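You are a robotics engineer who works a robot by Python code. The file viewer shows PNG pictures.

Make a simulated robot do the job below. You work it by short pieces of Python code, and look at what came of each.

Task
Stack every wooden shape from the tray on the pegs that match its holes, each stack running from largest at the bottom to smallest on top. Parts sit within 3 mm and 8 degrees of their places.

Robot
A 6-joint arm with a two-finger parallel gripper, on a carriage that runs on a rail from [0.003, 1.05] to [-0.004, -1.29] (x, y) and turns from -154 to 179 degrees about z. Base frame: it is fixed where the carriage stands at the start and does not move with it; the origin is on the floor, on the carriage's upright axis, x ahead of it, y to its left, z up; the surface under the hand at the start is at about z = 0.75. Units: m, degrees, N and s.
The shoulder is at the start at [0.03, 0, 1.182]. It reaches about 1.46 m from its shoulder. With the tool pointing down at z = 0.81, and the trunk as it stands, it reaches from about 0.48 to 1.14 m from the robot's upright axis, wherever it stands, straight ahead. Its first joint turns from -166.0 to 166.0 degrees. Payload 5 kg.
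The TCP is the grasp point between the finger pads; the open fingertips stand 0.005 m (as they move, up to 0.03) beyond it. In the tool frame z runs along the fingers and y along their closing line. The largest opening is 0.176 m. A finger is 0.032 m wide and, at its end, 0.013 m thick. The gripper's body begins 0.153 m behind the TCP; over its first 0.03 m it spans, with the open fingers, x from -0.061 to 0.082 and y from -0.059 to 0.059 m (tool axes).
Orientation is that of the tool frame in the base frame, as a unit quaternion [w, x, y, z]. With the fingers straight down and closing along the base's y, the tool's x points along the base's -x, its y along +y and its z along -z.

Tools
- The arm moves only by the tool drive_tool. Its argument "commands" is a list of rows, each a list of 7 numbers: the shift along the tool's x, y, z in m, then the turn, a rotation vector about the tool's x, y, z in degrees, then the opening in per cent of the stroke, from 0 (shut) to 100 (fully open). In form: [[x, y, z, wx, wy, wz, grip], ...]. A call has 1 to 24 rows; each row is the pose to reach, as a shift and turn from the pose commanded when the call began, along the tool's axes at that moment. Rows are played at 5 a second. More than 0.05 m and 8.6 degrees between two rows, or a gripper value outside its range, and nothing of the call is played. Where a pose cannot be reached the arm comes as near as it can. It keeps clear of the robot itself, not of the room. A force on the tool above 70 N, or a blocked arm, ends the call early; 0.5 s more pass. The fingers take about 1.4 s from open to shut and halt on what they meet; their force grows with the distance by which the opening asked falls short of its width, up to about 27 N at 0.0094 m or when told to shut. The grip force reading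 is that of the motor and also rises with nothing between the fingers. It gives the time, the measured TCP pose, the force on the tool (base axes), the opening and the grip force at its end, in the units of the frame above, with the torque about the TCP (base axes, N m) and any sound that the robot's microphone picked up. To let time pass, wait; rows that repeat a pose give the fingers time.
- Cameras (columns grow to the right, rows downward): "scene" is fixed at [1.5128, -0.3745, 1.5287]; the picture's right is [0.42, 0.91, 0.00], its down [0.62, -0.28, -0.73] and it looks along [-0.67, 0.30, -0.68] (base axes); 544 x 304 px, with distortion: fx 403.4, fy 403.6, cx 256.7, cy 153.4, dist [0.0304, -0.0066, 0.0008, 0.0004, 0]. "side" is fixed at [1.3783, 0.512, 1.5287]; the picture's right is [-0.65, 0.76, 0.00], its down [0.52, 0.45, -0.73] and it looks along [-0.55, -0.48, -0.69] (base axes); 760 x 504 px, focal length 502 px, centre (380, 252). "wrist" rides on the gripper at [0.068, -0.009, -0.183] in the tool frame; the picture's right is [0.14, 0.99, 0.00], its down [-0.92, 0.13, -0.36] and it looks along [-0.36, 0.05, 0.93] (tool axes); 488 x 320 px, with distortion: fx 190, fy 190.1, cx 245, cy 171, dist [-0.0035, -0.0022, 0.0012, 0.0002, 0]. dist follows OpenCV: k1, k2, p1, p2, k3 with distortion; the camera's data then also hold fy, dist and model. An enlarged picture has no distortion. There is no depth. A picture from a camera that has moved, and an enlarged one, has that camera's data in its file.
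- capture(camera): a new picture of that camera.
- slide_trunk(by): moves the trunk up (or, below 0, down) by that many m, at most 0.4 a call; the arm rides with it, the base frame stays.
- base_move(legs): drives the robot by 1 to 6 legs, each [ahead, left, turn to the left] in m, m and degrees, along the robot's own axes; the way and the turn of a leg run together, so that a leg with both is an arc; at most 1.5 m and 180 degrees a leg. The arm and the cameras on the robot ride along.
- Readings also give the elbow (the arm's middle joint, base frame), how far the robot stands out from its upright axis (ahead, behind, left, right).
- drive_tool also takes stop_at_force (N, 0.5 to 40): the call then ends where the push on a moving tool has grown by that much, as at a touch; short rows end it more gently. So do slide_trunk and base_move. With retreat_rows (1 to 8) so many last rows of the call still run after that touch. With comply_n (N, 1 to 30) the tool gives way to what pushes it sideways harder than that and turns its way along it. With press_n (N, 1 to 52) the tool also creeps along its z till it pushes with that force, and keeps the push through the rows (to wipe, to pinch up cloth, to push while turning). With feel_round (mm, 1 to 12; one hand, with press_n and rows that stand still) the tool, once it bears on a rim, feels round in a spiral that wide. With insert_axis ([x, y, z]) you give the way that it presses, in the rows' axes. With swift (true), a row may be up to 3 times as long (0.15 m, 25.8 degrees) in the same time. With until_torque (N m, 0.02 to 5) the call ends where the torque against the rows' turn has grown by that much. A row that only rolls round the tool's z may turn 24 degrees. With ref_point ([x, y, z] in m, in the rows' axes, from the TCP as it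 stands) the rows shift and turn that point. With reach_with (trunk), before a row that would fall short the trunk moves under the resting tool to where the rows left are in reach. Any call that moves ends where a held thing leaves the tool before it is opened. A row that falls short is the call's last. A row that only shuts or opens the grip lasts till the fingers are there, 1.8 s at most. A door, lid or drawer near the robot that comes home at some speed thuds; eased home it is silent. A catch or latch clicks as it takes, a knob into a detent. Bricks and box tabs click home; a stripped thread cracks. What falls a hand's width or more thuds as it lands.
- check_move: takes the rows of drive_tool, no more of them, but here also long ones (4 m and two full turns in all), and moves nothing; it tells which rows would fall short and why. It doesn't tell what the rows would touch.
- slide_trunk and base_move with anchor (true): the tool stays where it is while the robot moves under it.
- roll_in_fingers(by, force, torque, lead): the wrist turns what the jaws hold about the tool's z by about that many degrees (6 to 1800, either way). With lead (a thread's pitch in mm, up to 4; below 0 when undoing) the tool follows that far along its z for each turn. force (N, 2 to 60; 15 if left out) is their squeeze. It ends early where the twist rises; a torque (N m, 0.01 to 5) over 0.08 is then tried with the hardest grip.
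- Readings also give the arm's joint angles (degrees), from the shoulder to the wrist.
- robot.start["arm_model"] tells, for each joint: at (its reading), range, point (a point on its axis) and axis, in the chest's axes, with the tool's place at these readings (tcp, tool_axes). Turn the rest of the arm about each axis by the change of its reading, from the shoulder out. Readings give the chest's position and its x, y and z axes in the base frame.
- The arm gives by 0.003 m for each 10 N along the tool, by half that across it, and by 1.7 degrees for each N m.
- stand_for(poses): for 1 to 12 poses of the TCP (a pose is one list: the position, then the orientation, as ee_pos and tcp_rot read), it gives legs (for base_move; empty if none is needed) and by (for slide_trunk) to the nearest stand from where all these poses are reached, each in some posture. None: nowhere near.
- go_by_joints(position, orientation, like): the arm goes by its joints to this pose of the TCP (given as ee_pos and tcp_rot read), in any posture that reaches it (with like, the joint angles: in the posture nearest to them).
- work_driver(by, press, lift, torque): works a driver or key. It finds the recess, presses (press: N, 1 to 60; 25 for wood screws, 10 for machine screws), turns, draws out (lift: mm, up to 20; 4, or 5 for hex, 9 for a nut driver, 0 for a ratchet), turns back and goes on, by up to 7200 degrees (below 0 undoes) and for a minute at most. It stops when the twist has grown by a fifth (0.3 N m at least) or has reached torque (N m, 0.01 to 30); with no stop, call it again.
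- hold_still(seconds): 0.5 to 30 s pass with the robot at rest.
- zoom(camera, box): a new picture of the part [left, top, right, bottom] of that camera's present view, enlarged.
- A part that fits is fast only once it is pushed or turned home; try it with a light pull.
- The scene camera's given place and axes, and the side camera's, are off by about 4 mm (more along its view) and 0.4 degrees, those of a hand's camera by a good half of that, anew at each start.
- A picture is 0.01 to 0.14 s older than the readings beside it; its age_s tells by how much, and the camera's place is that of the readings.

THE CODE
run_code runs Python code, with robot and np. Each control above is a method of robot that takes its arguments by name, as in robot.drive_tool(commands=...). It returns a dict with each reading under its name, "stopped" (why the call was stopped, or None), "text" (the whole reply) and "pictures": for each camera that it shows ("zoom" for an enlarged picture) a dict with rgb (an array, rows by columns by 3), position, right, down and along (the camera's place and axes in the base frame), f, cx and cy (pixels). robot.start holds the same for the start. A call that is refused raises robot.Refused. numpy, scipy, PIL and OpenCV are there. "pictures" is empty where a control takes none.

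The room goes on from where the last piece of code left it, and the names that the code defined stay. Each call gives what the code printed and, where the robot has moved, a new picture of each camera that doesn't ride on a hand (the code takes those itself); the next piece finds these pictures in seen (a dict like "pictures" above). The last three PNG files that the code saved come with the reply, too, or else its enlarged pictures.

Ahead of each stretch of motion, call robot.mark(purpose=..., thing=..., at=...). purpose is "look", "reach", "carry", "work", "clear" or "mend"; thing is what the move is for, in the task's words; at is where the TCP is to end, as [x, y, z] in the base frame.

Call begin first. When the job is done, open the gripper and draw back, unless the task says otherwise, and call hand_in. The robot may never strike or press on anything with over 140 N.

Request:
begin()

```text
The code runs in /workdir/runs/start0.
time_s: 0.0
ee_pos: [0.692, 0.1012, 1.019]
tcp_rot: [0.0, 0.001, 1.0, 0.0]
ft_force: [-0.5, -0.6, 0.4]
moment: [-0.01, -0.03, 0.02]
gripper_width: 0.176
finger_force: 0.1
joint angles: [-8.6, 30.7, 0.0, 115.5, 0.0, 33.8, 8.6]
elbow: [0.396, 0.0543, 1.7201]
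trunk travel left (down, up): [-0.149, 0.201]
robot x, y, heading: [-0.001, 0.0031, -0.0]
stands out: [0.755, 0.247, 1.28, 1.521]
chest position: [0.001, -0.0, 1.1817]
chest axes: [[1.0, 0.0, 0.0], [0.0, 1.0, 0.0], [0.0, 0.0, 1.0]]
at 0 s; pictures: scene, side
```

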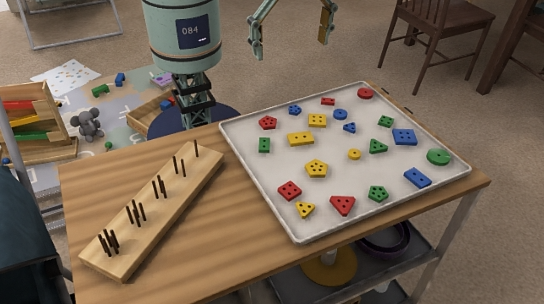

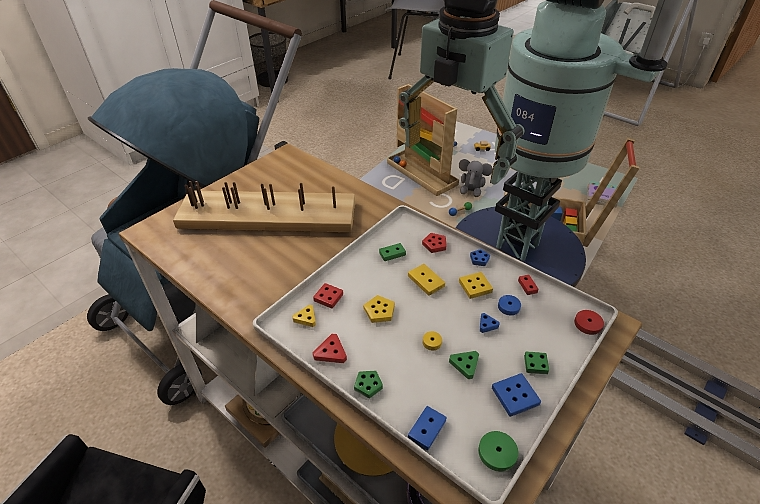

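```python
import cv2, json
from PIL import Image
print(robot.start.keys())
print(robot.start['text'])
print(robot.start['arm_model'])
for k,v in robot.start['pictures'].items():
    print(k,{a:b for a,b in v.items() if a!='rgb'})
z1=robot.zoom(camera='side',box=[165,160,375,250])
z2=robot.zoom(camera='scene',box=[70,130,240,290])
w=robot.capture(camera='wrist')
for r in (z1,z2,w):
    print(r['text'])
    for k,v in r['pictures'].items():
        print(k,v['rgb'].shape,{a:b for a,b in v.items() if a!='rgb'})
Image.fromarray(z1['pictures']['zoom']['rgb']).save('a.png')
Image.fromarray(z2['pictures']['zoom']['rgb']).save('b.png')
Image.fromarray(w['pictures']['wrist']['rgb']).save('c.png')
```

```text
dict_keys(['stopped', 'text', 'time_s', 'ee_pos', 'tcp_rot', 'ft_force', 'moment', 'gripper_width', 'finger_force', 'joint angles', 'elbow', 'trunk travel left (down, up)', 'robot x, y, heading', 'stands out', 'chest position', 'chest axes', 'pictures', 'arm_model'])
time_s: 0.0
ee_pos: [0.692, 0.1012, 1.019]
tcp_rot: [0.0, 0.001, 1.0, 0.0]
ft_force: [-0.5, -0.6, 0.4]
moment: [-0.01, -0.03, 0.02]
gripper_width: 0.176
finger_force: 0.1
joint angles: [-8.6, 30.7, 0.0, 115.5, 0.0, 33.8, 8.6]
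elbow: [0.396, 0.0543, 1.7201]
trunk travel left (down, up): [-0.149, 0.201]
robot x, y, heading: [-0.001, 0.0031, -0.0]
stands out: [0.755, 0.247, 1.28, 1.521]
chest position: [0.001, -0.0, 1.1817]
chest axes: [[1.0, 0.0, 0.0], [0.0, 1.0, 0.0], [0.0, 0.0, 1.0]]
{'at': [-8.61, 30.73, 0.0, 115.46, 0.0, 33.81, 8.61], 'range': [[-164.0, 164.0], [-84.0, 118.0], [0.0, 0.0], [2.0, 147.0], [-164.0, 164.0], [-115.0, 115.0], [-172.0, 172.0]], 'point': [[0.03, 0.0, -0.178], [0.03, 0.0, 0.0], [0.1285, 0.0149, 0.1675], [0.3964, 0.0555, 0.5354], [0.5162, 0.0737, 0.4354], [0.6922, 0.1003, 0.1696], [0.6922, 0.1003, 0.0996]], 'axis': [[0.0, 0.0, -1.0], [-0.1498, 0.9887, 0.0], [0.0, 0.0, 0.0], [-0.1498, 0.9887, 0.0], [0.5502, 0.0834, -0.8309], [-0.1498, 0.9887, 0.0], [0.0001, 0.0, -1.0]], 'slides': [False, False, False, False, False, False, False], 'tcp': [0.6922, 0.1003, -0.1634], 'tool_axes': [[-1.0, -0.0001, -0.0001], [-0.0001, 1.0, 0.0], [0.0001, 0.0, -1.0]]}
scene {'position': array([ 1.5128, -0.3745,  1.5287]), 'right': array([0.4161, 0.9093, 0.    ]), 'down': array([ 0.619 , -0.2832, -0.7325]), 'along': array([-0.6661,  0.3048, -0.6807]), 'f': 403.4, 'cx': 256.7, 'cy': 153.4, 'fy': 403.6, 'dist': array([ 0.0304, -0.0066,  0.0008,  0.0004,  0.    ]), 'model': 'radial', 'age_s': 0.135}
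wrist {'position': array([0.6254, 0.0918, 1.2009]), 'right': array([-0.1391,  0.9903,  0.001 ]), 'down': array([0.9235, 0.1294, 0.361 ]), 'along': array([ 0.3573,  0.0511, -0.9326]), 'f': 190.0, 'cx': 245.0, 'cy': 171.0, 'fy': 190.1, 'dist': array([-0.0035, -0.0022,  0.0012,  0.0002,  0.    ]), 'model': 'radial', 'age_s': 0.118}
side {'position': array([1.3783, 0.512 , 1.5287]), 'right': array([-0.6537,  0.7568,  0.    ]), 'down': array([ 0.5188,  0.4481, -0.7281]), 'along': array([-0.551 , -0.4759, -0.6855]), 'f': 502.1, 'cx': 380.0, 'cy': 252.0, 'age_s': 0.104}
3.62 times; it has an f, cx and cy of its own
zoom (504, 760, 3) {'position': array([1.3783, 0.512 , 1.5287]), 'right': array([-0.6537,  0.7568,  0.    ]), 'down': array([ 0.5188,  0.4481, -0.7281]), 'along': array([-0.551 , -0.4759, -0.6855]), 'f': 1817.2, 'cx': 778.1, 'cy': 422.1, 'age_s': 0.104}
1.93 times; it has an f, cx and cy of its own
zoom (307, 544, 3) {'position': array([ 1.5128, -0.3745,  1.5287]), 'right': array([0.4161, 0.9093, 0.    ]), 'down': array([ 0.619 , -0.2832, -0.7325]), 'along': array([-0.6661,  0.3048, -0.6807]), 'f': 777.8, 'cx': 467.0, 'cy': 45.0, 'age_s': 0.135}
taken
wrist (320, 488, 3) {'position': array([0.6254, 0.0918, 1.2009]), 'right': array([-0.1391,  0.9903,  0.001 ]), 'down': array([0.9235, 0.1294, 0.361 ]), 'along': array([ 0.3573,  0.0511, -0.9326]), 'f': 190.0, 'cx': 245.0, 'cy': 171.0, 'fy': 190.1, 'dist': array([-0.0035, -0.0022,  0.0012,  0.0002,  0.    ]), 'model': 'radial', 'age_s': 0.118}
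at 0 s; pictures: a.png, b.png, c.png
```

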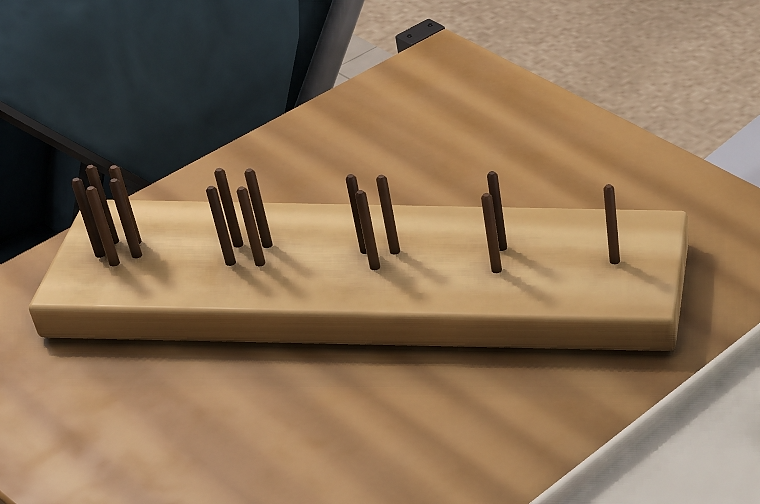

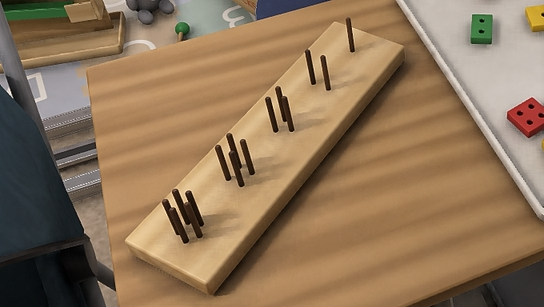

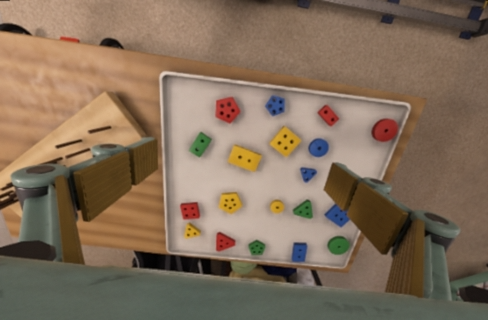

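```python
def cam_of(p): return {k:v for k,v in p.items() if k!='rgb'}
def zoom(cam,box):
    return robot.zoom(camera=cam,box=[float(b) for b in box])['pictures']['zoom']
def save(p,name,s=1):
    im=p['rgb'] if isinstance(p,dict) else p
    if s!=1: im=cv2.resize(im,None,fx=s,fy=s,interpolation=cv2.INTER_CUBIC)
    Image.fromarray(im).save(name)
a=zoom('side',[280,220,500,366]); b=zoom('side',[420,230,640,376]); c=zoom('side',[330,335,560,487])
save(a,'a.png');save(b,'b.png');save(c,'c.png')
```

```text
at 0 s; pictures: a.png, b.png, c.png
```

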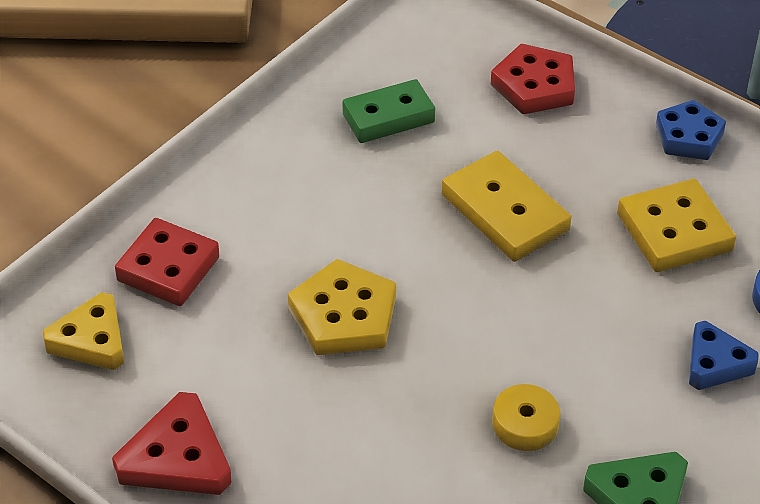

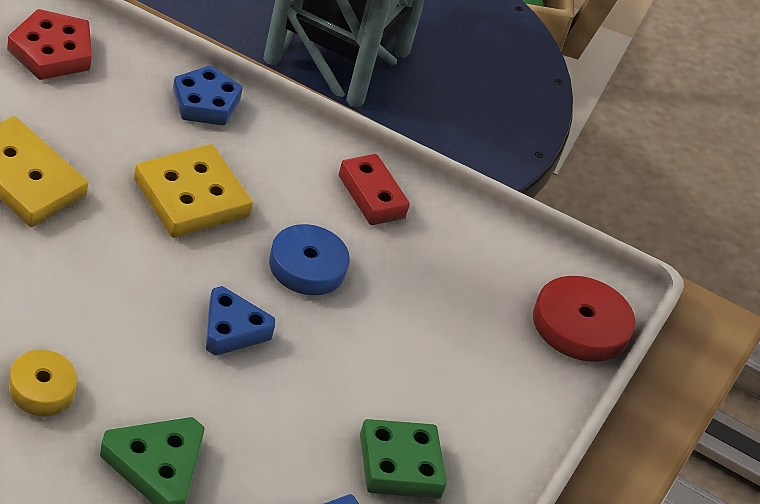

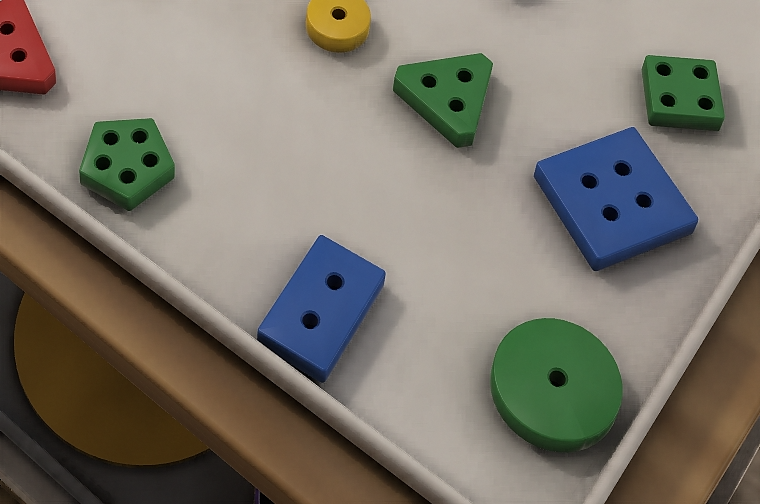

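```python
from scipy.spatial.transform import Rotation as Rot
from scipy.optimize import least_squares
def camR(c):
    M=np.array([c['right'],c['down'],c['along']]).T
    U,_,Vt=np.linalg.svd(M); return U@Vt
def proj(c,P):
    P=np.atleast_2d(P); q=(P-c['position'])@camR(c)
    x=q[:,0]/q[:,2]; y=q[:,1]/q[:,2]
    if 'dist' in c:
        k1,k2,p1,p2,k3=c['dist']; r2=x*x+y*y; d=1+k1*r2+k2*r2**2+k3*r2**3
        x,y=x*d+2*p1*x*y+p2*(r2+2*x*x), y*d+p1*(r2+2*y*y)+2*p2*x*y
    return np.c_[c['f']*x+c['cx'],c.get('fy',c['f'])*y+c['cy']]
def ray(c,uv):
    uv=np.atleast_2d(np.array(uv,float))
    if 'dist' in c:
        K=np.array([[c['f'],0,c['cx']],[0,c['fy'],c['cy']],[0,0,1]])
        n=cv2.undistortPoints(uv[:,None,:],K,np.array(c['dist']))[:,0]
    else: n=(uv-[c['cx'],c['cy']])/c['f']
    return np.c_[n,np.ones(len(n))]@camR(c).T
def onz(c,uv,z):
    d=ray(c,uv); t=(z-c['position'][2])/d[:,2]
    return c['position']+d*t[:,None]
C0={k:cam_of(v) for k,v in robot.start['pictures'].items()}
px={'c_red':(589,320),'c_blue':(509,303),'c_yellow':(432,339),'c_green':(498,449),
'r_green':(392,250),'r_yellow':(426,277),'r_red':(528,283),'r_blue':(427,426),
't_yellow':(305,315),'t_red':(330,348),'t_green':(465,361),'t_blue':(488,322),
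's_red':(328,293),'s_yellow':(476,283),'s_green':(537,361),'s_blue':(516,393),
'p_red':(434,240),'p_blue':(480,256),'p_yellow':(379,307),'p_green':(368,381)}
P0={k:onz(C0['side'],v,0.77)[0] for k,v in px.items()}
SZ={'side':(760,504),'scene':(544,304),'wrist':(488,320)}
def zoom_at(cam,P,c=None,k=6):
    c=c or C0[cam]; u,v=proj(c,P)[0]; W,H=SZ[cam]; w,h=W/k,H/k
    l=min(max(u-w/2,0),W-w); t=min(max(v-h/2,0),H-h)
    return zoom(cam,[l,t,l+w,t+h])
Z={}
for k,P in P0.items():
    for cam in SZ: Z[k,cam]=zoom_at(cam,P)
    print(k,P.round(3))
def crop(p,P,r):
    u,v=proj(p,P)[0]; 
    return cv2.getRectSubPix(p['rgb'],(2*r,2*r),(float(u),float(v)))
def sheet(ims,n):
    ims=list(ims)
    while len(ims)%n: ims.append(np.zeros_like(ims[0]))
    return np.vstack([np.hstack(ims[i:i+n]) for i in range(0,len(ims),n)])
save(sheet([crop(Z[k,'side'],P0[k],160) for k in P0],4),'a.png')
save(sheet([crop(Z[k,'scene'],P0[k],110) for k in P0],4),'b.png')
save(sheet([crop(Z[k,'wrist'],P0[k],120) for k in P0],4),'c.png')
print(cam_of(Z['c_red','wrist']))
```

```text
c_red [0.65  0.415 0.77 ]
c_blue [0.713 0.276 0.77 ]
c_yellow [0.884 0.213 0.77 ]
c_green [0.987 0.416 0.77 ]
r_green [0.746 0.001 0.77 ]
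r_yellow [0.763 0.108 0.77 ]
r_red [0.639 0.278 0.77 ]
r_blue [1.028 0.31  0.77 ]
t_yellow [ 0.999 -0.008  0.77 ]
t_red [1.023 0.084 0.77 ]
t_green [0.884 0.287 0.77 ]
t_blue [0.781 0.27  0.77 ]
s_red [ 0.929 -0.015  0.77 ]
s_yellow [0.709 0.197 0.77 ]
s_green [0.8   0.384 0.77 ]
s_blue [0.882 0.388 0.77 ]
p_red [0.659 0.052 0.77 ]
p_blue [0.635 0.159 0.77 ]
p_yellow [0.89  0.087 0.77 ]
p_green [1.029 0.183 0.77 ]
{'position': array([0.6254, 0.0918, 1.2009]), 'right': array([-0.1391,  0.9903,  0.001 ]), 'down': array([0.9235, 0.1294, 0.361 ]), 'along': array([ 0.3573,  0.0511, -0.9326]), 'f': 1125.5, 'cx': -590.7, 'cy': 401.3, 'age_s': 0.118}
at 0 s; pictures: a.png, b.png, c.png
```

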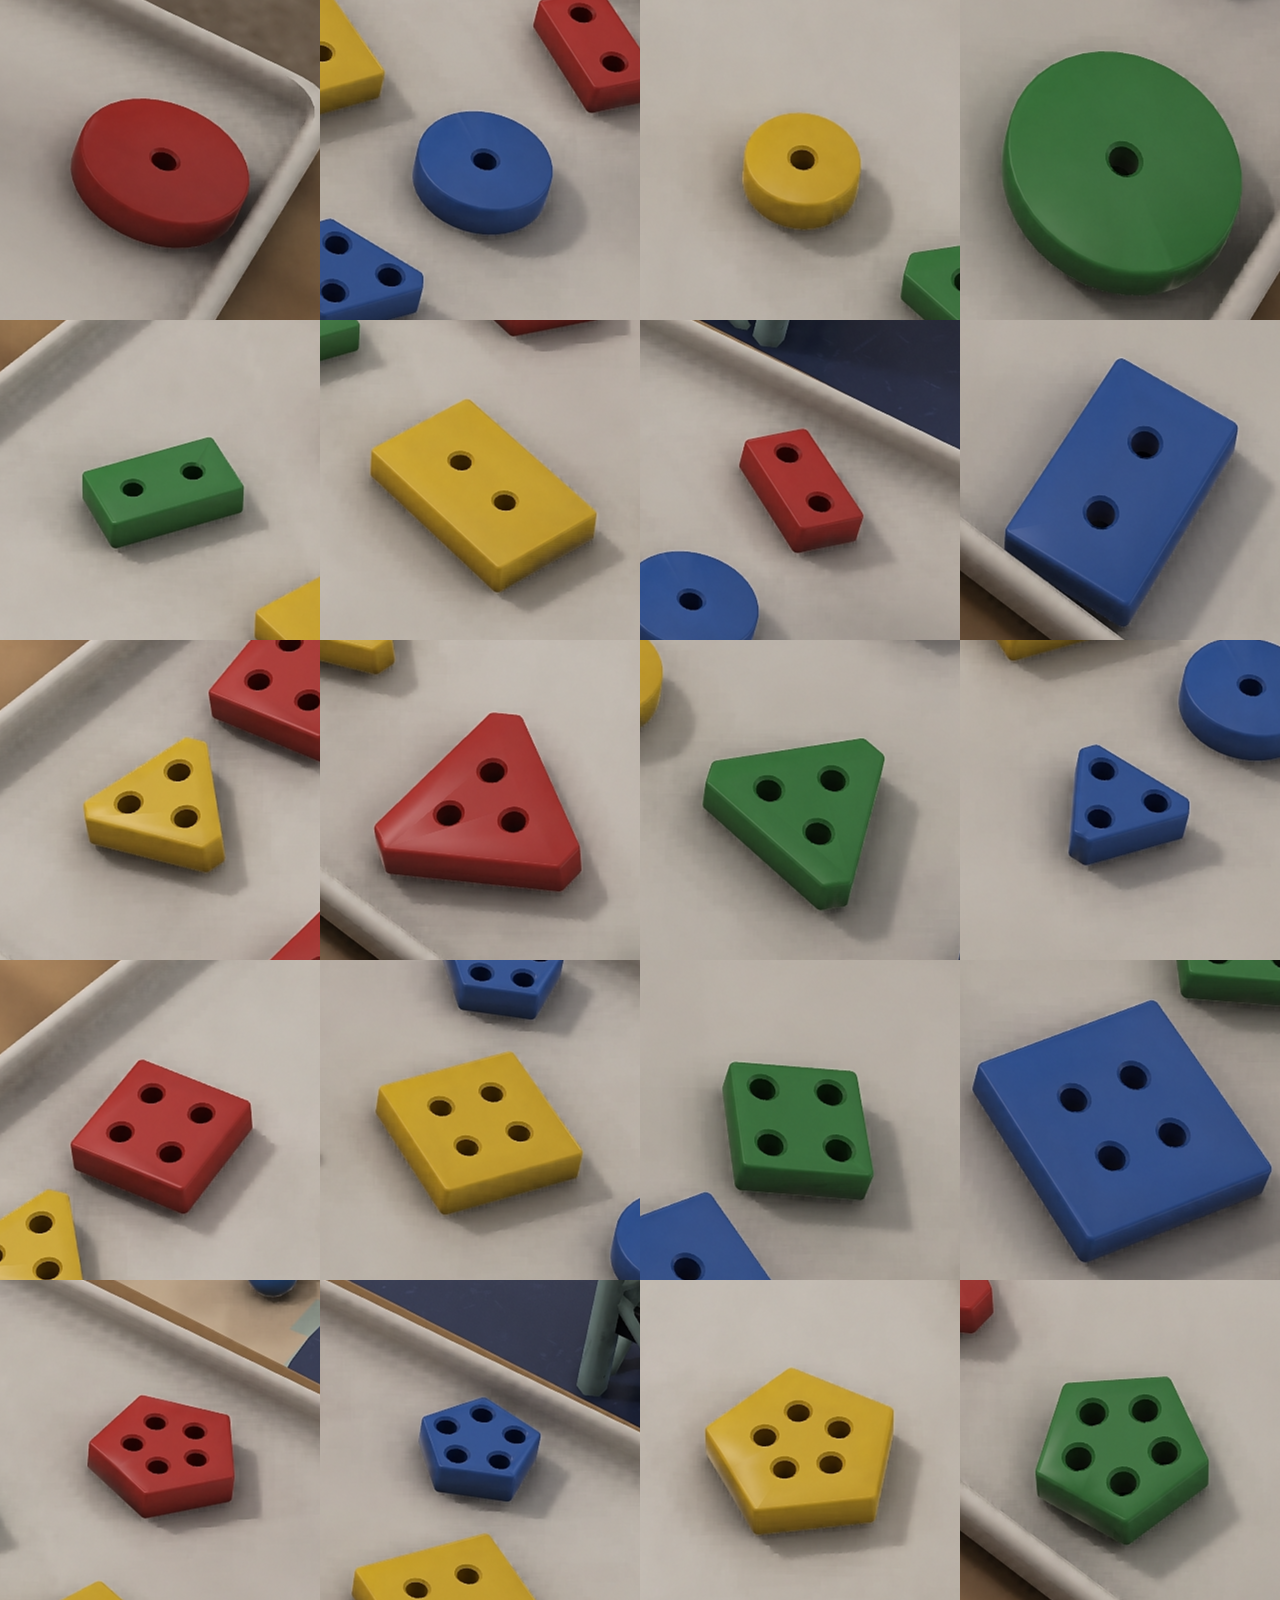

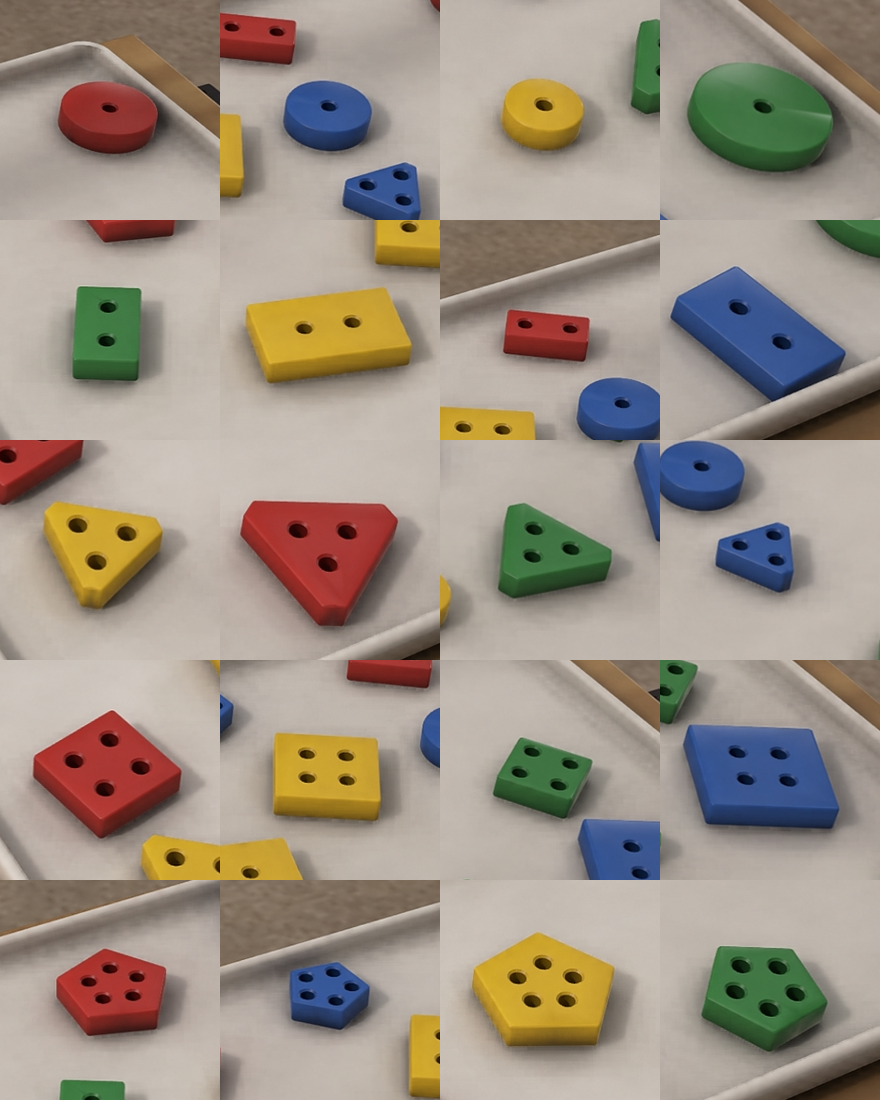

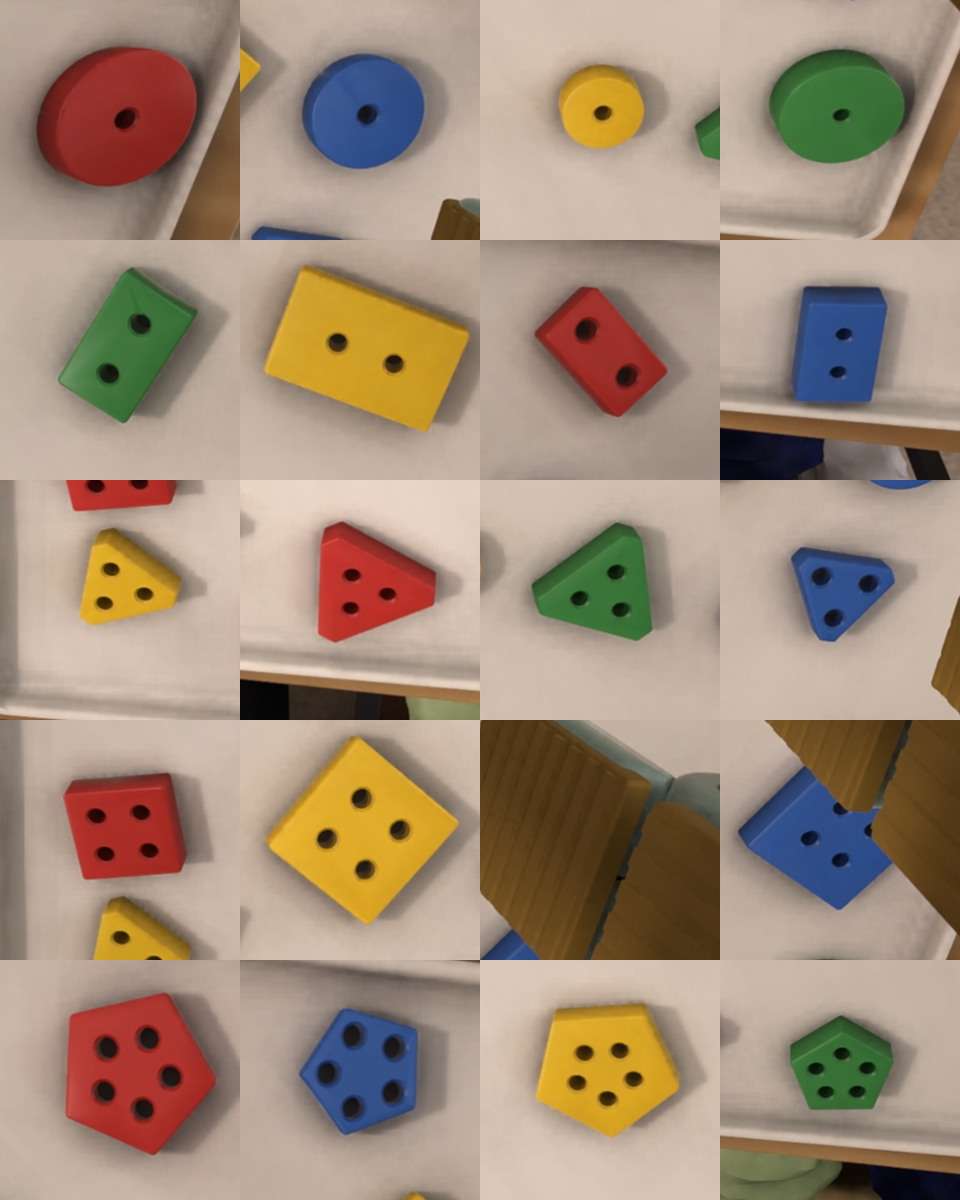

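```python
from scipy import ndimage as ndi
NH={'c':1,'r':2,'t':3,'s':4,'p':5}
def colmask(rgb,col):
    hsv=cv2.cvtColor(rgb,cv2.COLOR_RGB2HSV).astype(int); h,s,v=hsv[...,0],hsv[...,1],hsv[...,2]
    if col=='red': return ((h<8)|(h>170))&(s>110)&(v>50)
    if col=='yellow': return (h>17)&(h<32)&(s>140)&(v>115)
    if col=='green': return (h>45)&(h<80)&(s>70)&(v>35)
    if col=='blue': return (h>100)&(h<125)&(s>90)&(v>45)
def part_mask(p,col,P):
    m=ndi.binary_fill_holes(ndi.binary_closing(colmask(p['rgb'],col),iterations=2))
    lab,n=ndi.label(m); u,v=proj(p,P)[0]
    l=lab[int(v),int(u)]
    return (lab==l) if l else None
def holes(p,col,P,thr=0.5):
    m=part_mask(p,col,P)
    if m is None: return []
    V=p['rgb'].max(2).astype(float); top=np.median(V[m])
    d=(V<thr*top)&ndi.binary_erosion(m,iterations=3)
    d=ndi.binary_opening(d,iterations=1)
    lab,n=ndi.label(d); out=[]
    for i in range(1,n+1):
        b=ndi.binary_fill_holes(lab==i)
        if b.sum()<40 or V[b].min()>0.3*top: continue
        yy,xx=np.nonzero(b); ev=np.linalg.eigvalsh(np.cov(xx,yy))
        if ev[1]/ev[0]>6: continue
        out.append((xx.mean(),yy.mean(),4*np.sqrt(ev[1]),4*np.sqrt(ev[0])))
    return out
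H={}
for k,P in P0.items():
    for cam in SZ:
        H[k,cam]=holes(Z[k,cam],k[2:],P,0.42)
    print(k,[len(H[k,c]) for c in SZ],[np.round(np.mean([h[2] for h in H[k,c]])/Z[k,c]['f']*np.dot(P-C0[c]['position'],C0[c]['along'])*1000,1) if H[k,c] else None for c in SZ])
# peg groups
gpx={'c':(612,225),'r':(495,222),'t':(372,222),'s':(240,218),'p':(107,215)}
G0={g:onz(z1['pictures']['zoom'],v,0.81)[0] for g,v in gpx.items()}
print(G0)
ZG={(g,cam):zoom_at(cam,P) for g,P in G0.items() for cam in SZ}
save(sheet([crop(ZG[g,'side'],G0[g],150) for g in G0],3),'a.png',1.5)
save(sheet([crop(ZG[g,'scene'],G0[g],140) for g in G0],3),'b.png',1.5)
save(sheet([ZG[g,'wrist']['rgb'][:310,:480] for g in G0],3),'c.png')
```

```text
c_red [1, 1, 1] [np.float64(8.1), np.float64(7.3), np.float64(8.0)]
c_blue [1, 1, 1] [np.float64(7.7), np.float64(6.7), np.float64(7.1)]
c_yellow [1, 1, 1] [np.float64(7.6), np.float64(5.6), np.float64(6.6)]
c_green [1, 1, 1] [np.float64(8.1), np.float64(7.9), np.float64(7.1)]
r_green [2, 2, 2] [np.float64(7.5), np.float64(7.3), np.float64(7.2)]
r_yellow [2, 2, 2] [np.float64(7.4), np.float64(5.6), np.float64(6.9)]
r_red [2, 2, 2] [np.float64(7.8), np.float64(5.1), np.float64(7.5)]
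r_blue [2, 2, 2] [np.float64(7.6), np.float64(6.9), np.float64(6.6)]
t_yellow [3, 3, 3] [np.float64(7.6), np.float64(6.4), np.float64(6.9)]
t_red [3, 3, 3] [np.float64(7.5), np.float64(6.4), np.float64(6.6)]
t_green [3, 3, 3] [np.float64(7.7), np.float64(7.6), np.float64(6.9)]
t_blue [3, 3, 3] [np.float64(7.6), np.float64(5.3), np.float64(6.7)]
s_red [4, 4, 4] [np.float64(7.5), np.float64(6.6), np.float64(7.0)]
s_yellow [4, 4, 4] [np.float64(7.6), np.float64(5.8), np.float64(7.2)]
s_green [4, 4, 0] [np.float64(8.0), np.float64(7.5), None]
s_blue [4, 4, 2] [np.float64(7.9), np.float64(7.3), np.float64(7.0)]
p_red [5, 5, 5] [np.float64(7.5), np.float64(6.4), np.float64(7.4)]
p_blue [5, 5, 5] [np.float64(7.5), np.float64(5.3), np.float64(7.5)]
p_yellow [5, 5, 5] [np.float64(7.5), np.float64(5.8), np.float64(6.7)]
p_green [5, 5, 5] [np.float64(7.6), np.float64(7.6), np.float64(6.9)]
{'c': array([ 0.7295328 , -0.19147963,  0.81      ]), 'r': array([ 0.7771961, -0.2516054,  0.81     ]), 't': array([ 0.82972689, -0.31242269,  0.81      ]), 's': array([ 0.88343541, -0.38122586,  0.81      ]), 'p': array([ 0.93849254, -0.4499579 ,  0.81      ])}
at 0 s; pictures: a.png, b.png, c.png
```

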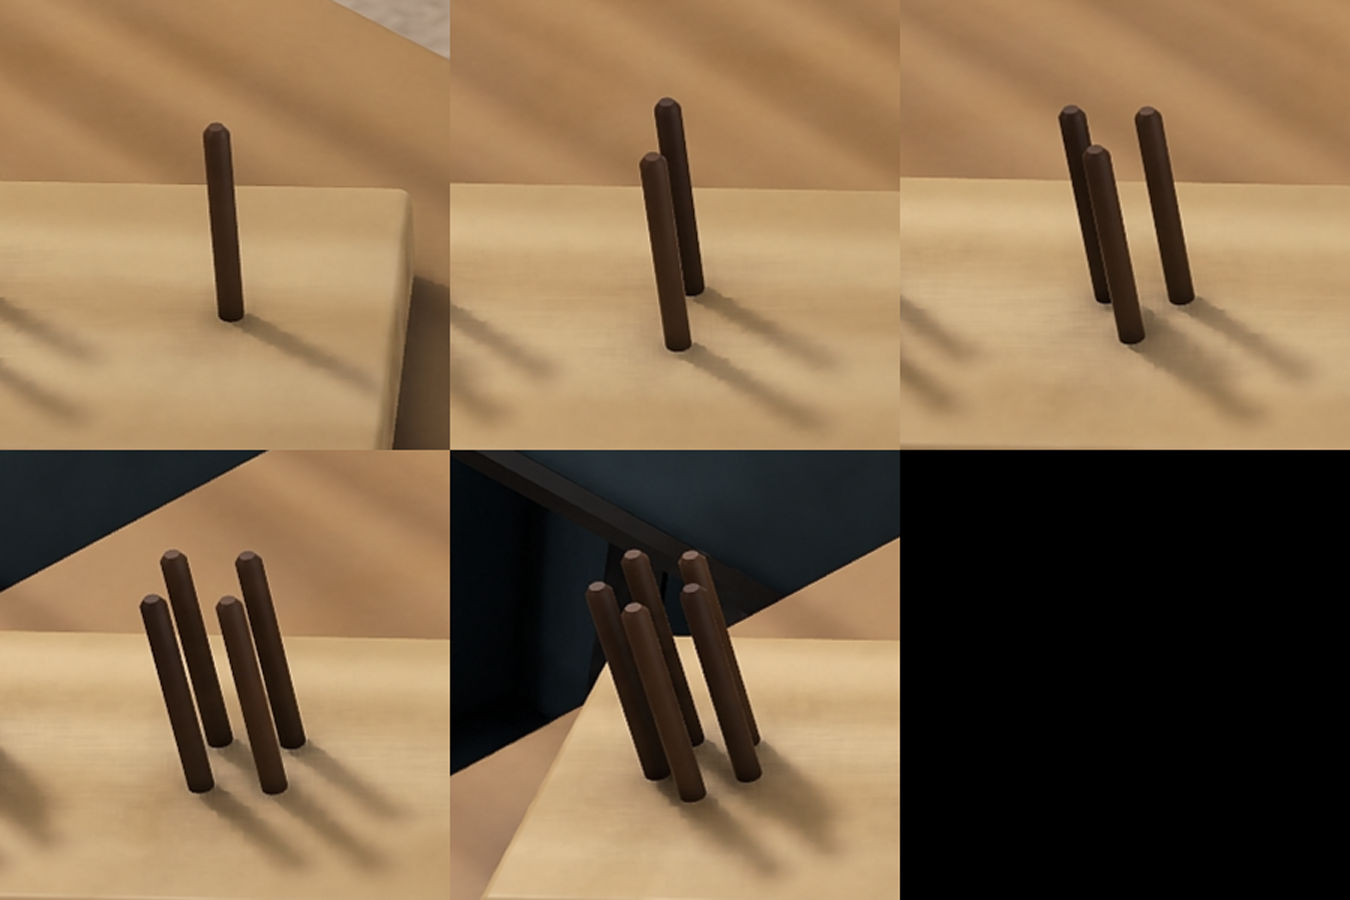

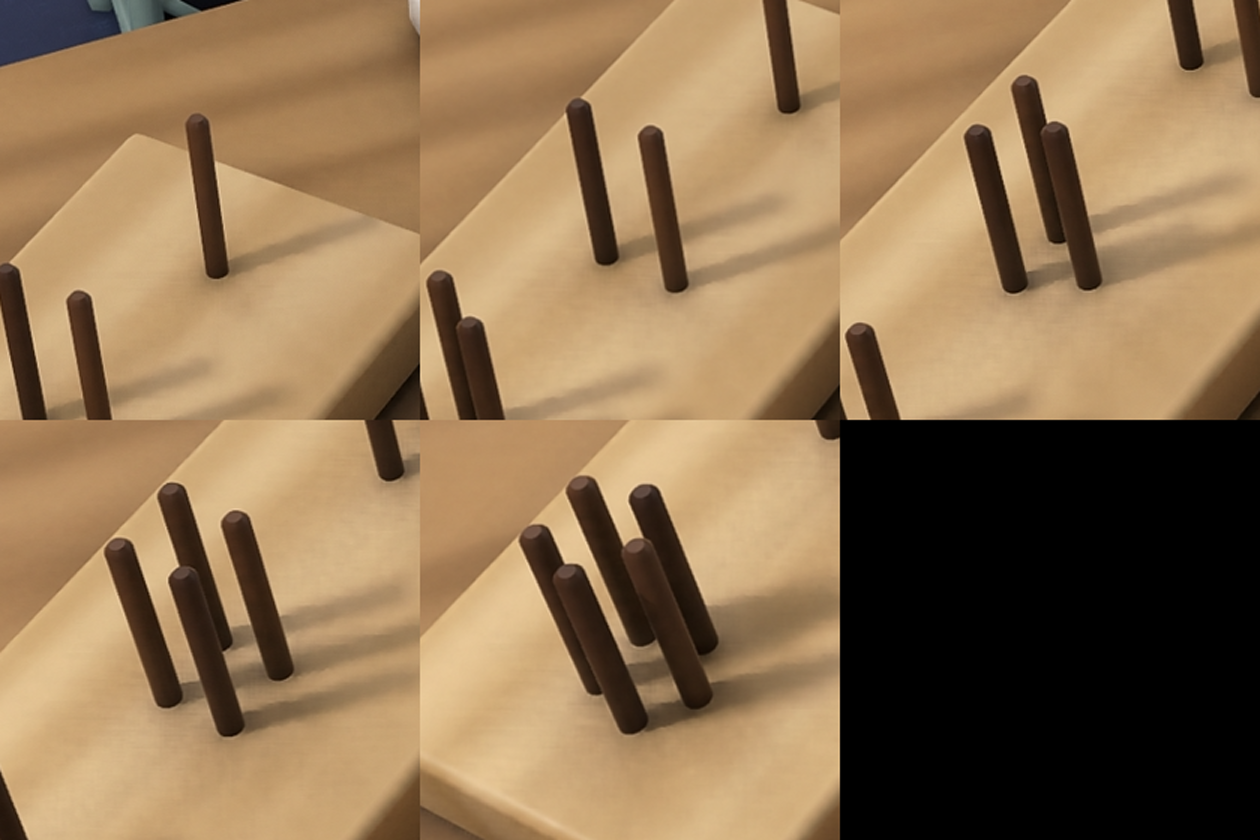

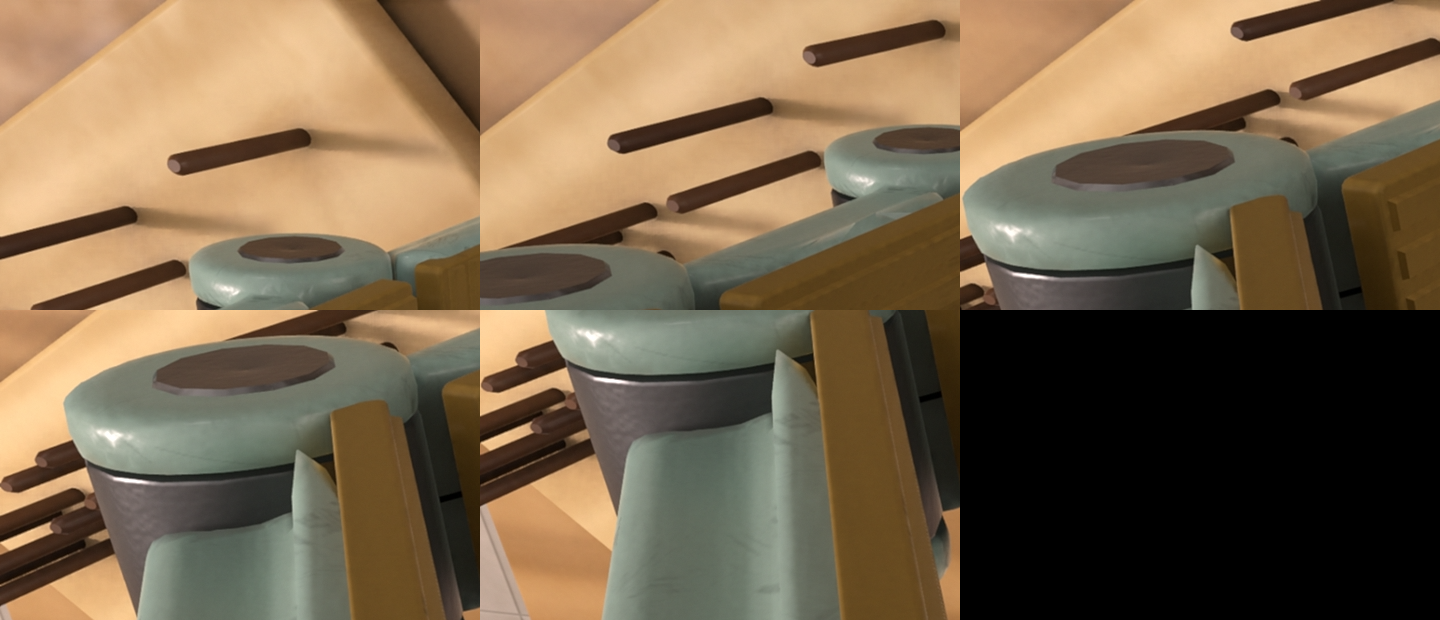

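```python
tips_side={'c':[(216,127)],'r':[(667,102),(652,157)],'t':[(1071,109),(1147,111),(1096,149)],'s':[(173,554),(248,555),(151,599),(228,600)],'p':[(633,553),(691,555),(597,586),(692,588),(633,607)]}
tips_scene={'c':[(197,118)],'r':[(578,103),(651,130)],'t':[(1024,80),(977,129),(1054,127)],'s':[(171,488),(235,516),(118,543),(182,572)],'p':[(581,482),(644,490),(534,531),(637,545),(567,570)]}
T={}
for cam,tt,r in (('side',tips_side,150),('scene',tips_scene,140)):
    for i,g in enumerate(G0):
        uv0=proj(ZG[g,cam],G0[g])[0]
        T[g,cam]=[((np.array(t)+0.5)/1.5-0.5-np.array([i%3,i//3])*2*r-(r-0.5)+uv0) for t in tt[g]]
T['c','wrist']=[np.array((175,165.))]; T['r','wrist']=[np.array((135,144.)),np.array((193,205.))]
def tri(obs):
    A=np.zeros((3,3));b=np.zeros(3)
    for c,uv in obs:
        d=ray(c,uv)[0]; d/=np.linalg.norm(d); M=np.eye(3)-np.outer(d,d); A+=M; b+=M@c['position']
    return np.linalg.solve(A,b)
def match(sets,z):
    # sets: list of (camname, cam, uvs); first is the reference
    ref=onz(sets[0][1],sets[0][2],z); out=[[(sets[0][0],sets[0][1],np.array(u))] for u in sets[0][2]]
    for n,c,uv in sets[1:]:
        if len(uv)!=len(ref): continue
        q=onz(c,uv,z); q=q-q.mean(0)+ref.mean(0)
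        for u,p in zip(uv,q): out[np.argmin(np.linalg.norm(ref-p,axis=1))].append((n,c,np.array(u)))
    return out
tracks={}
for k in P0:
    for i,t in enumerate(match([(c,cam_of(Z[k,c]),[h[:2] for h in H[k,c]]) for c in SZ],0.77)): tracks[k,i]=t
for g in G0:
    for i,t in enumerate(match([(c,cam_of(ZG[g,c]),T[g,c]) for c in SZ if (g,c) in T],0.84)): tracks[g,i]=t
def corr(c,x):
    c=dict(c); R=camR(c); c['position']=c['position']+R@x[:3]; R=R@Rot.from_rotvec(x[3:6]).as_matrix()
    c['right'],c['down'],c['along']=R.T; return c
names=['side','scene','wrist']
def res(x,ret=False):
    X={n:x[6*i:6*i+6] for i,n in enumerate(names)}; r=[]; pts={}
    for key,t in tracks.items():
        obs=[(corr(c,X[n]),u) for n,c,u in t]; P=tri(obs); pts[key]=P
        for c,u in obs: r+=list((proj(c,P)[0]-u)/0.7)
        r.append((P[2]-(x[18] if len(key[0])>1 else x[19]))/0.0004)
    for n in names:
        s=0.6 if n=='wrist' else 1
        r+=list(X[n][:3]/(0.003*s))+list(X[n][3:]/np.radians(0.3*s))
    return pts if ret else np.array(r)
s=least_squares(res,np.r_[np.zeros(18),0.77,0.84],x_scale=0.001)
print(np.sqrt(np.mean(s.fun**2)),s.x[18:])
for i,n in enumerate(names): print(n,(s.x[6*i:6*i+3]*1000).round(1),np.degrees(s.x[6*i+3:6*i+6]).round(2))
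X0={n:s.x[6*i:6*i+6].copy() for i,n in enumerate(names)}
pts=res(s.x,True)
def pat(P):
    P=np.array(P); c=P.mean(0); n=len(P)
    if n==1: return c,0,0
    zc=(P[:,0]-c[0])+1j*(P[:,1]-c[1]); return c,np.abs(zc).mean(),np.degrees(np.angle((zc**n).sum()))/n
for k in list(P0)+list(G0):
    c,r,a=pat([pts[k,i] for i in range(NH[k[0]])]); print(k,c.round(4),round(r*1000,2),round(a,1))
```

```text
0.3551004449483711 [0.76939805 0.84255293]
side [2.2 2.9 2.7] [0.22 0.03 0.36]
scene [ 0.2 -2.8 -3. ] [-0.16  0.07  0.08]
wrist [-0.7  0.3  0.2] [-0.06  0.12  0.04]
c_red [0.6503 0.4178 0.7695] 0 0
c_blue [0.7112 0.279  0.7694] 0 0
c_yellow [0.8814 0.2137 0.7693] 0 0
c_green [0.9859 0.4173 0.7694] 0 0
r_green [0.7425 0.0032 0.7696] 11.97 -27.3
r_yellow [0.7609 0.1103 0.7693] 11.97 76.4
r_red [0.6372 0.2801 0.7693] 12.04 55.1
r_blue [1.0262 0.3101 0.7694] 11.97 7.2
t_yellow [ 0.9938 -0.0083  0.7693] 11.5 -36.8
t_red [1.0192 0.0852 0.7694] 11.48 -26.6
t_green [0.8824 0.289  0.7694] 11.47 50.8
t_blue [0.7792 0.2704 0.7693] 11.49 -1.1
s_red [ 0.9266 -0.0137  0.7694] 13.97 -32.1
s_yellow [0.7079 0.1979 0.7693] 13.98 15.1
s_green [0.8    0.3849 0.7696] 13.95 -10.3
s_blue [0.8802 0.3887 0.7694] 14.0 17.0
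p_red [0.6563 0.0572 0.7695] 12.99 20.1
p_blue [0.6329 0.1602 0.7694] 12.99 -7.2
p_yellow [0.8867 0.0891 0.7694] 12.99 12.2
p_green [1.0271 0.1834 0.7695] 12.98 -27.3
c [ 0.7259 -0.1895  0.8424] 0 0
r [ 0.7736 -0.2497  0.8425] 12.08 38.2
t [ 0.8237 -0.3131  0.8426] 11.37 38.4
s [ 0.8776 -0.3811  0.8425] 14.07 -6.9
p [ 0.9315 -0.4492  0.8426] 13.05 -33.9
at 0 s; pictures: none, as the robot has not moved
```

```python
PART={}
for k in P0:
    c,r,a=pat([pts[k,i] for i in range(NH[k[0]])]); PART[k]=dict(c=c,a=a)
PEG={}
for g in G0:
    c,r,a=pat([pts[g,i] for i in range(NH[g])]); PEG[g]=dict(c=c,a=a)
def rectify(p,c,z,half,res_=0.0002):
    n=int(2*half/res_); g=(np.arange(n)-n/2+0.5)*res_
    Xg,Yg=np.meshgrid(c[0]+g,c[1]-g)   # x right, y up
    uv=proj(p,np.c_[Xg.ravel(),Yg.ravel(),np.full(n*n,z)]).astype(np.float32).reshape(n,n,2)
    return cv2.remap(p['rgb'],uv[...,0],uv[...,1],cv2.INTER_LINEAR)
ims=[]
for k in P0:
    im=rectify(corr(Z[k,'side'],X0['side']),PART[k]['c'],0.7705,0.05,0.0003125)
    for rr in (20,30,40): cv2.circle(im,(160,160),int(rr*3.2),(255,255,255),1)
    ims.append(im)
save(sheet(ims,4),'a.png')
side0=corr(robot.start['pictures']['side'],X0['side']); wr0=corr(robot.start['pictures']['wrist'],X0['wrist']); sc0=corr(robot.start['pictures']['scene'],X0['scene'])
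save(np.hstack([rectify(p,[0.83,0.2],0.77,0.32,0.001) for p in (side0,wr0)]),'b.png')
# support function of top face = intersection of rectified silhouettes
for k in P0:
    ms=[]
    for cam in SZ:
        if cam=='wrist' and k in('s_green','s_blue'): continue
        p=corr(Z[k,cam],X0[cam]); m=part_mask(p,k[2:],PART[k]['c']); p['rgb']=(m*255).astype(np.uint8)
        ms.append(rectify(p,PART[k]['c'],0.7700,0.06)>127)
    m=np.all(ms,0); yy,xx=np.nonzero(m); q=np.c_[xx-299.5,299.5-yy]*0.2
    a=PART[k]['a']; n=NH[k[0]]
    if k[0]=='c': angs=np.arange(0,360,45)
    elif k[0]=='r': angs=a+np.arange(0,360,90)
    else: angs=a+np.arange(2*n)*180/n
    print(k,round(m.sum()*0.04),[float(round((q@[np.cos(np.radians(t)),np.sin(np.radians(t))]).max(),1)) for t in angs])
```

```text
c_red 2089 [25.7, 26.2, 25.3, 24.6, 25.1, 25.6, 26.1, 29.8]
c_blue 1451 [21.5, 21.9, 21.5, 21.2, 21.1, 21.1, 21.7, 22.5]
c_yellow 969 [17.9, 18.2, 17.9, 17.5, 17.3, 17.1, 17.3, 17.5]
c_green 2481 [29.3, 29.7, 29.5, 28.7, 28.5, 30.0, 30.1, 29.6]
r_green 1595 [26.4, 15.7, 26.3, 15.3]
r_yellow 3114 [35.7, 22.2, 35.1, 22.7]
r_red 1090 [22.5, 11.9, 21.4, 14.1]
r_blue 2276 [30.9, 18.8, 30.4, 19.0]
t_yellow 1241 [25.5, 16.3, 26.1, 16.3, 25.3, 15.8]
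t_red 2156 [33.8, 21.3, 34.0, 21.1, 33.4, 21.0]
t_green 1658 [29.7, 18.4, 29.5, 18.7, 30.0, 18.5]
t_blue 898 [21.7, 14.0, 21.6, 13.2, 21.5, 14.4]
s_red 1987 [30.7, 22.8, 30.8, 22.8, 30.6, 22.2, 30.5, 22.4]
s_yellow 2699 [36.0, 26.6, 35.9, 25.9, 35.1, 25.9, 35.8, 26.4]
s_green 1488 [29.6, 20.4, 25.6, 18.5, 25.3, 18.6, 25.9, 22.0]
s_blue 3775 [43.8, 30.0, 40.9, 29.4, 40.8, 29.8, 41.4, 35.2]
p_red 2108 [29.7, 24.7, 29.1, 24.1, 28.9, 23.9, 28.9, 24.3, 29.4, 24.5]
p_blue 1225 [22.4, 19.0, 22.6, 18.8, 22.2, 18.3, 21.3, 18.2, 21.9, 18.6]
p_yellow 2604 [32.7, 27.5, 33.1, 27.1, 32.3, 26.6, 32.2, 26.7, 32.5, 27.0]
p_green 1607 [25.4, 21.3, 25.6, 21.4, 25.8, 21.2, 25.4, 21.4, 25.7, 21.2]
at 0 s; pictures: a.png, b.png
```

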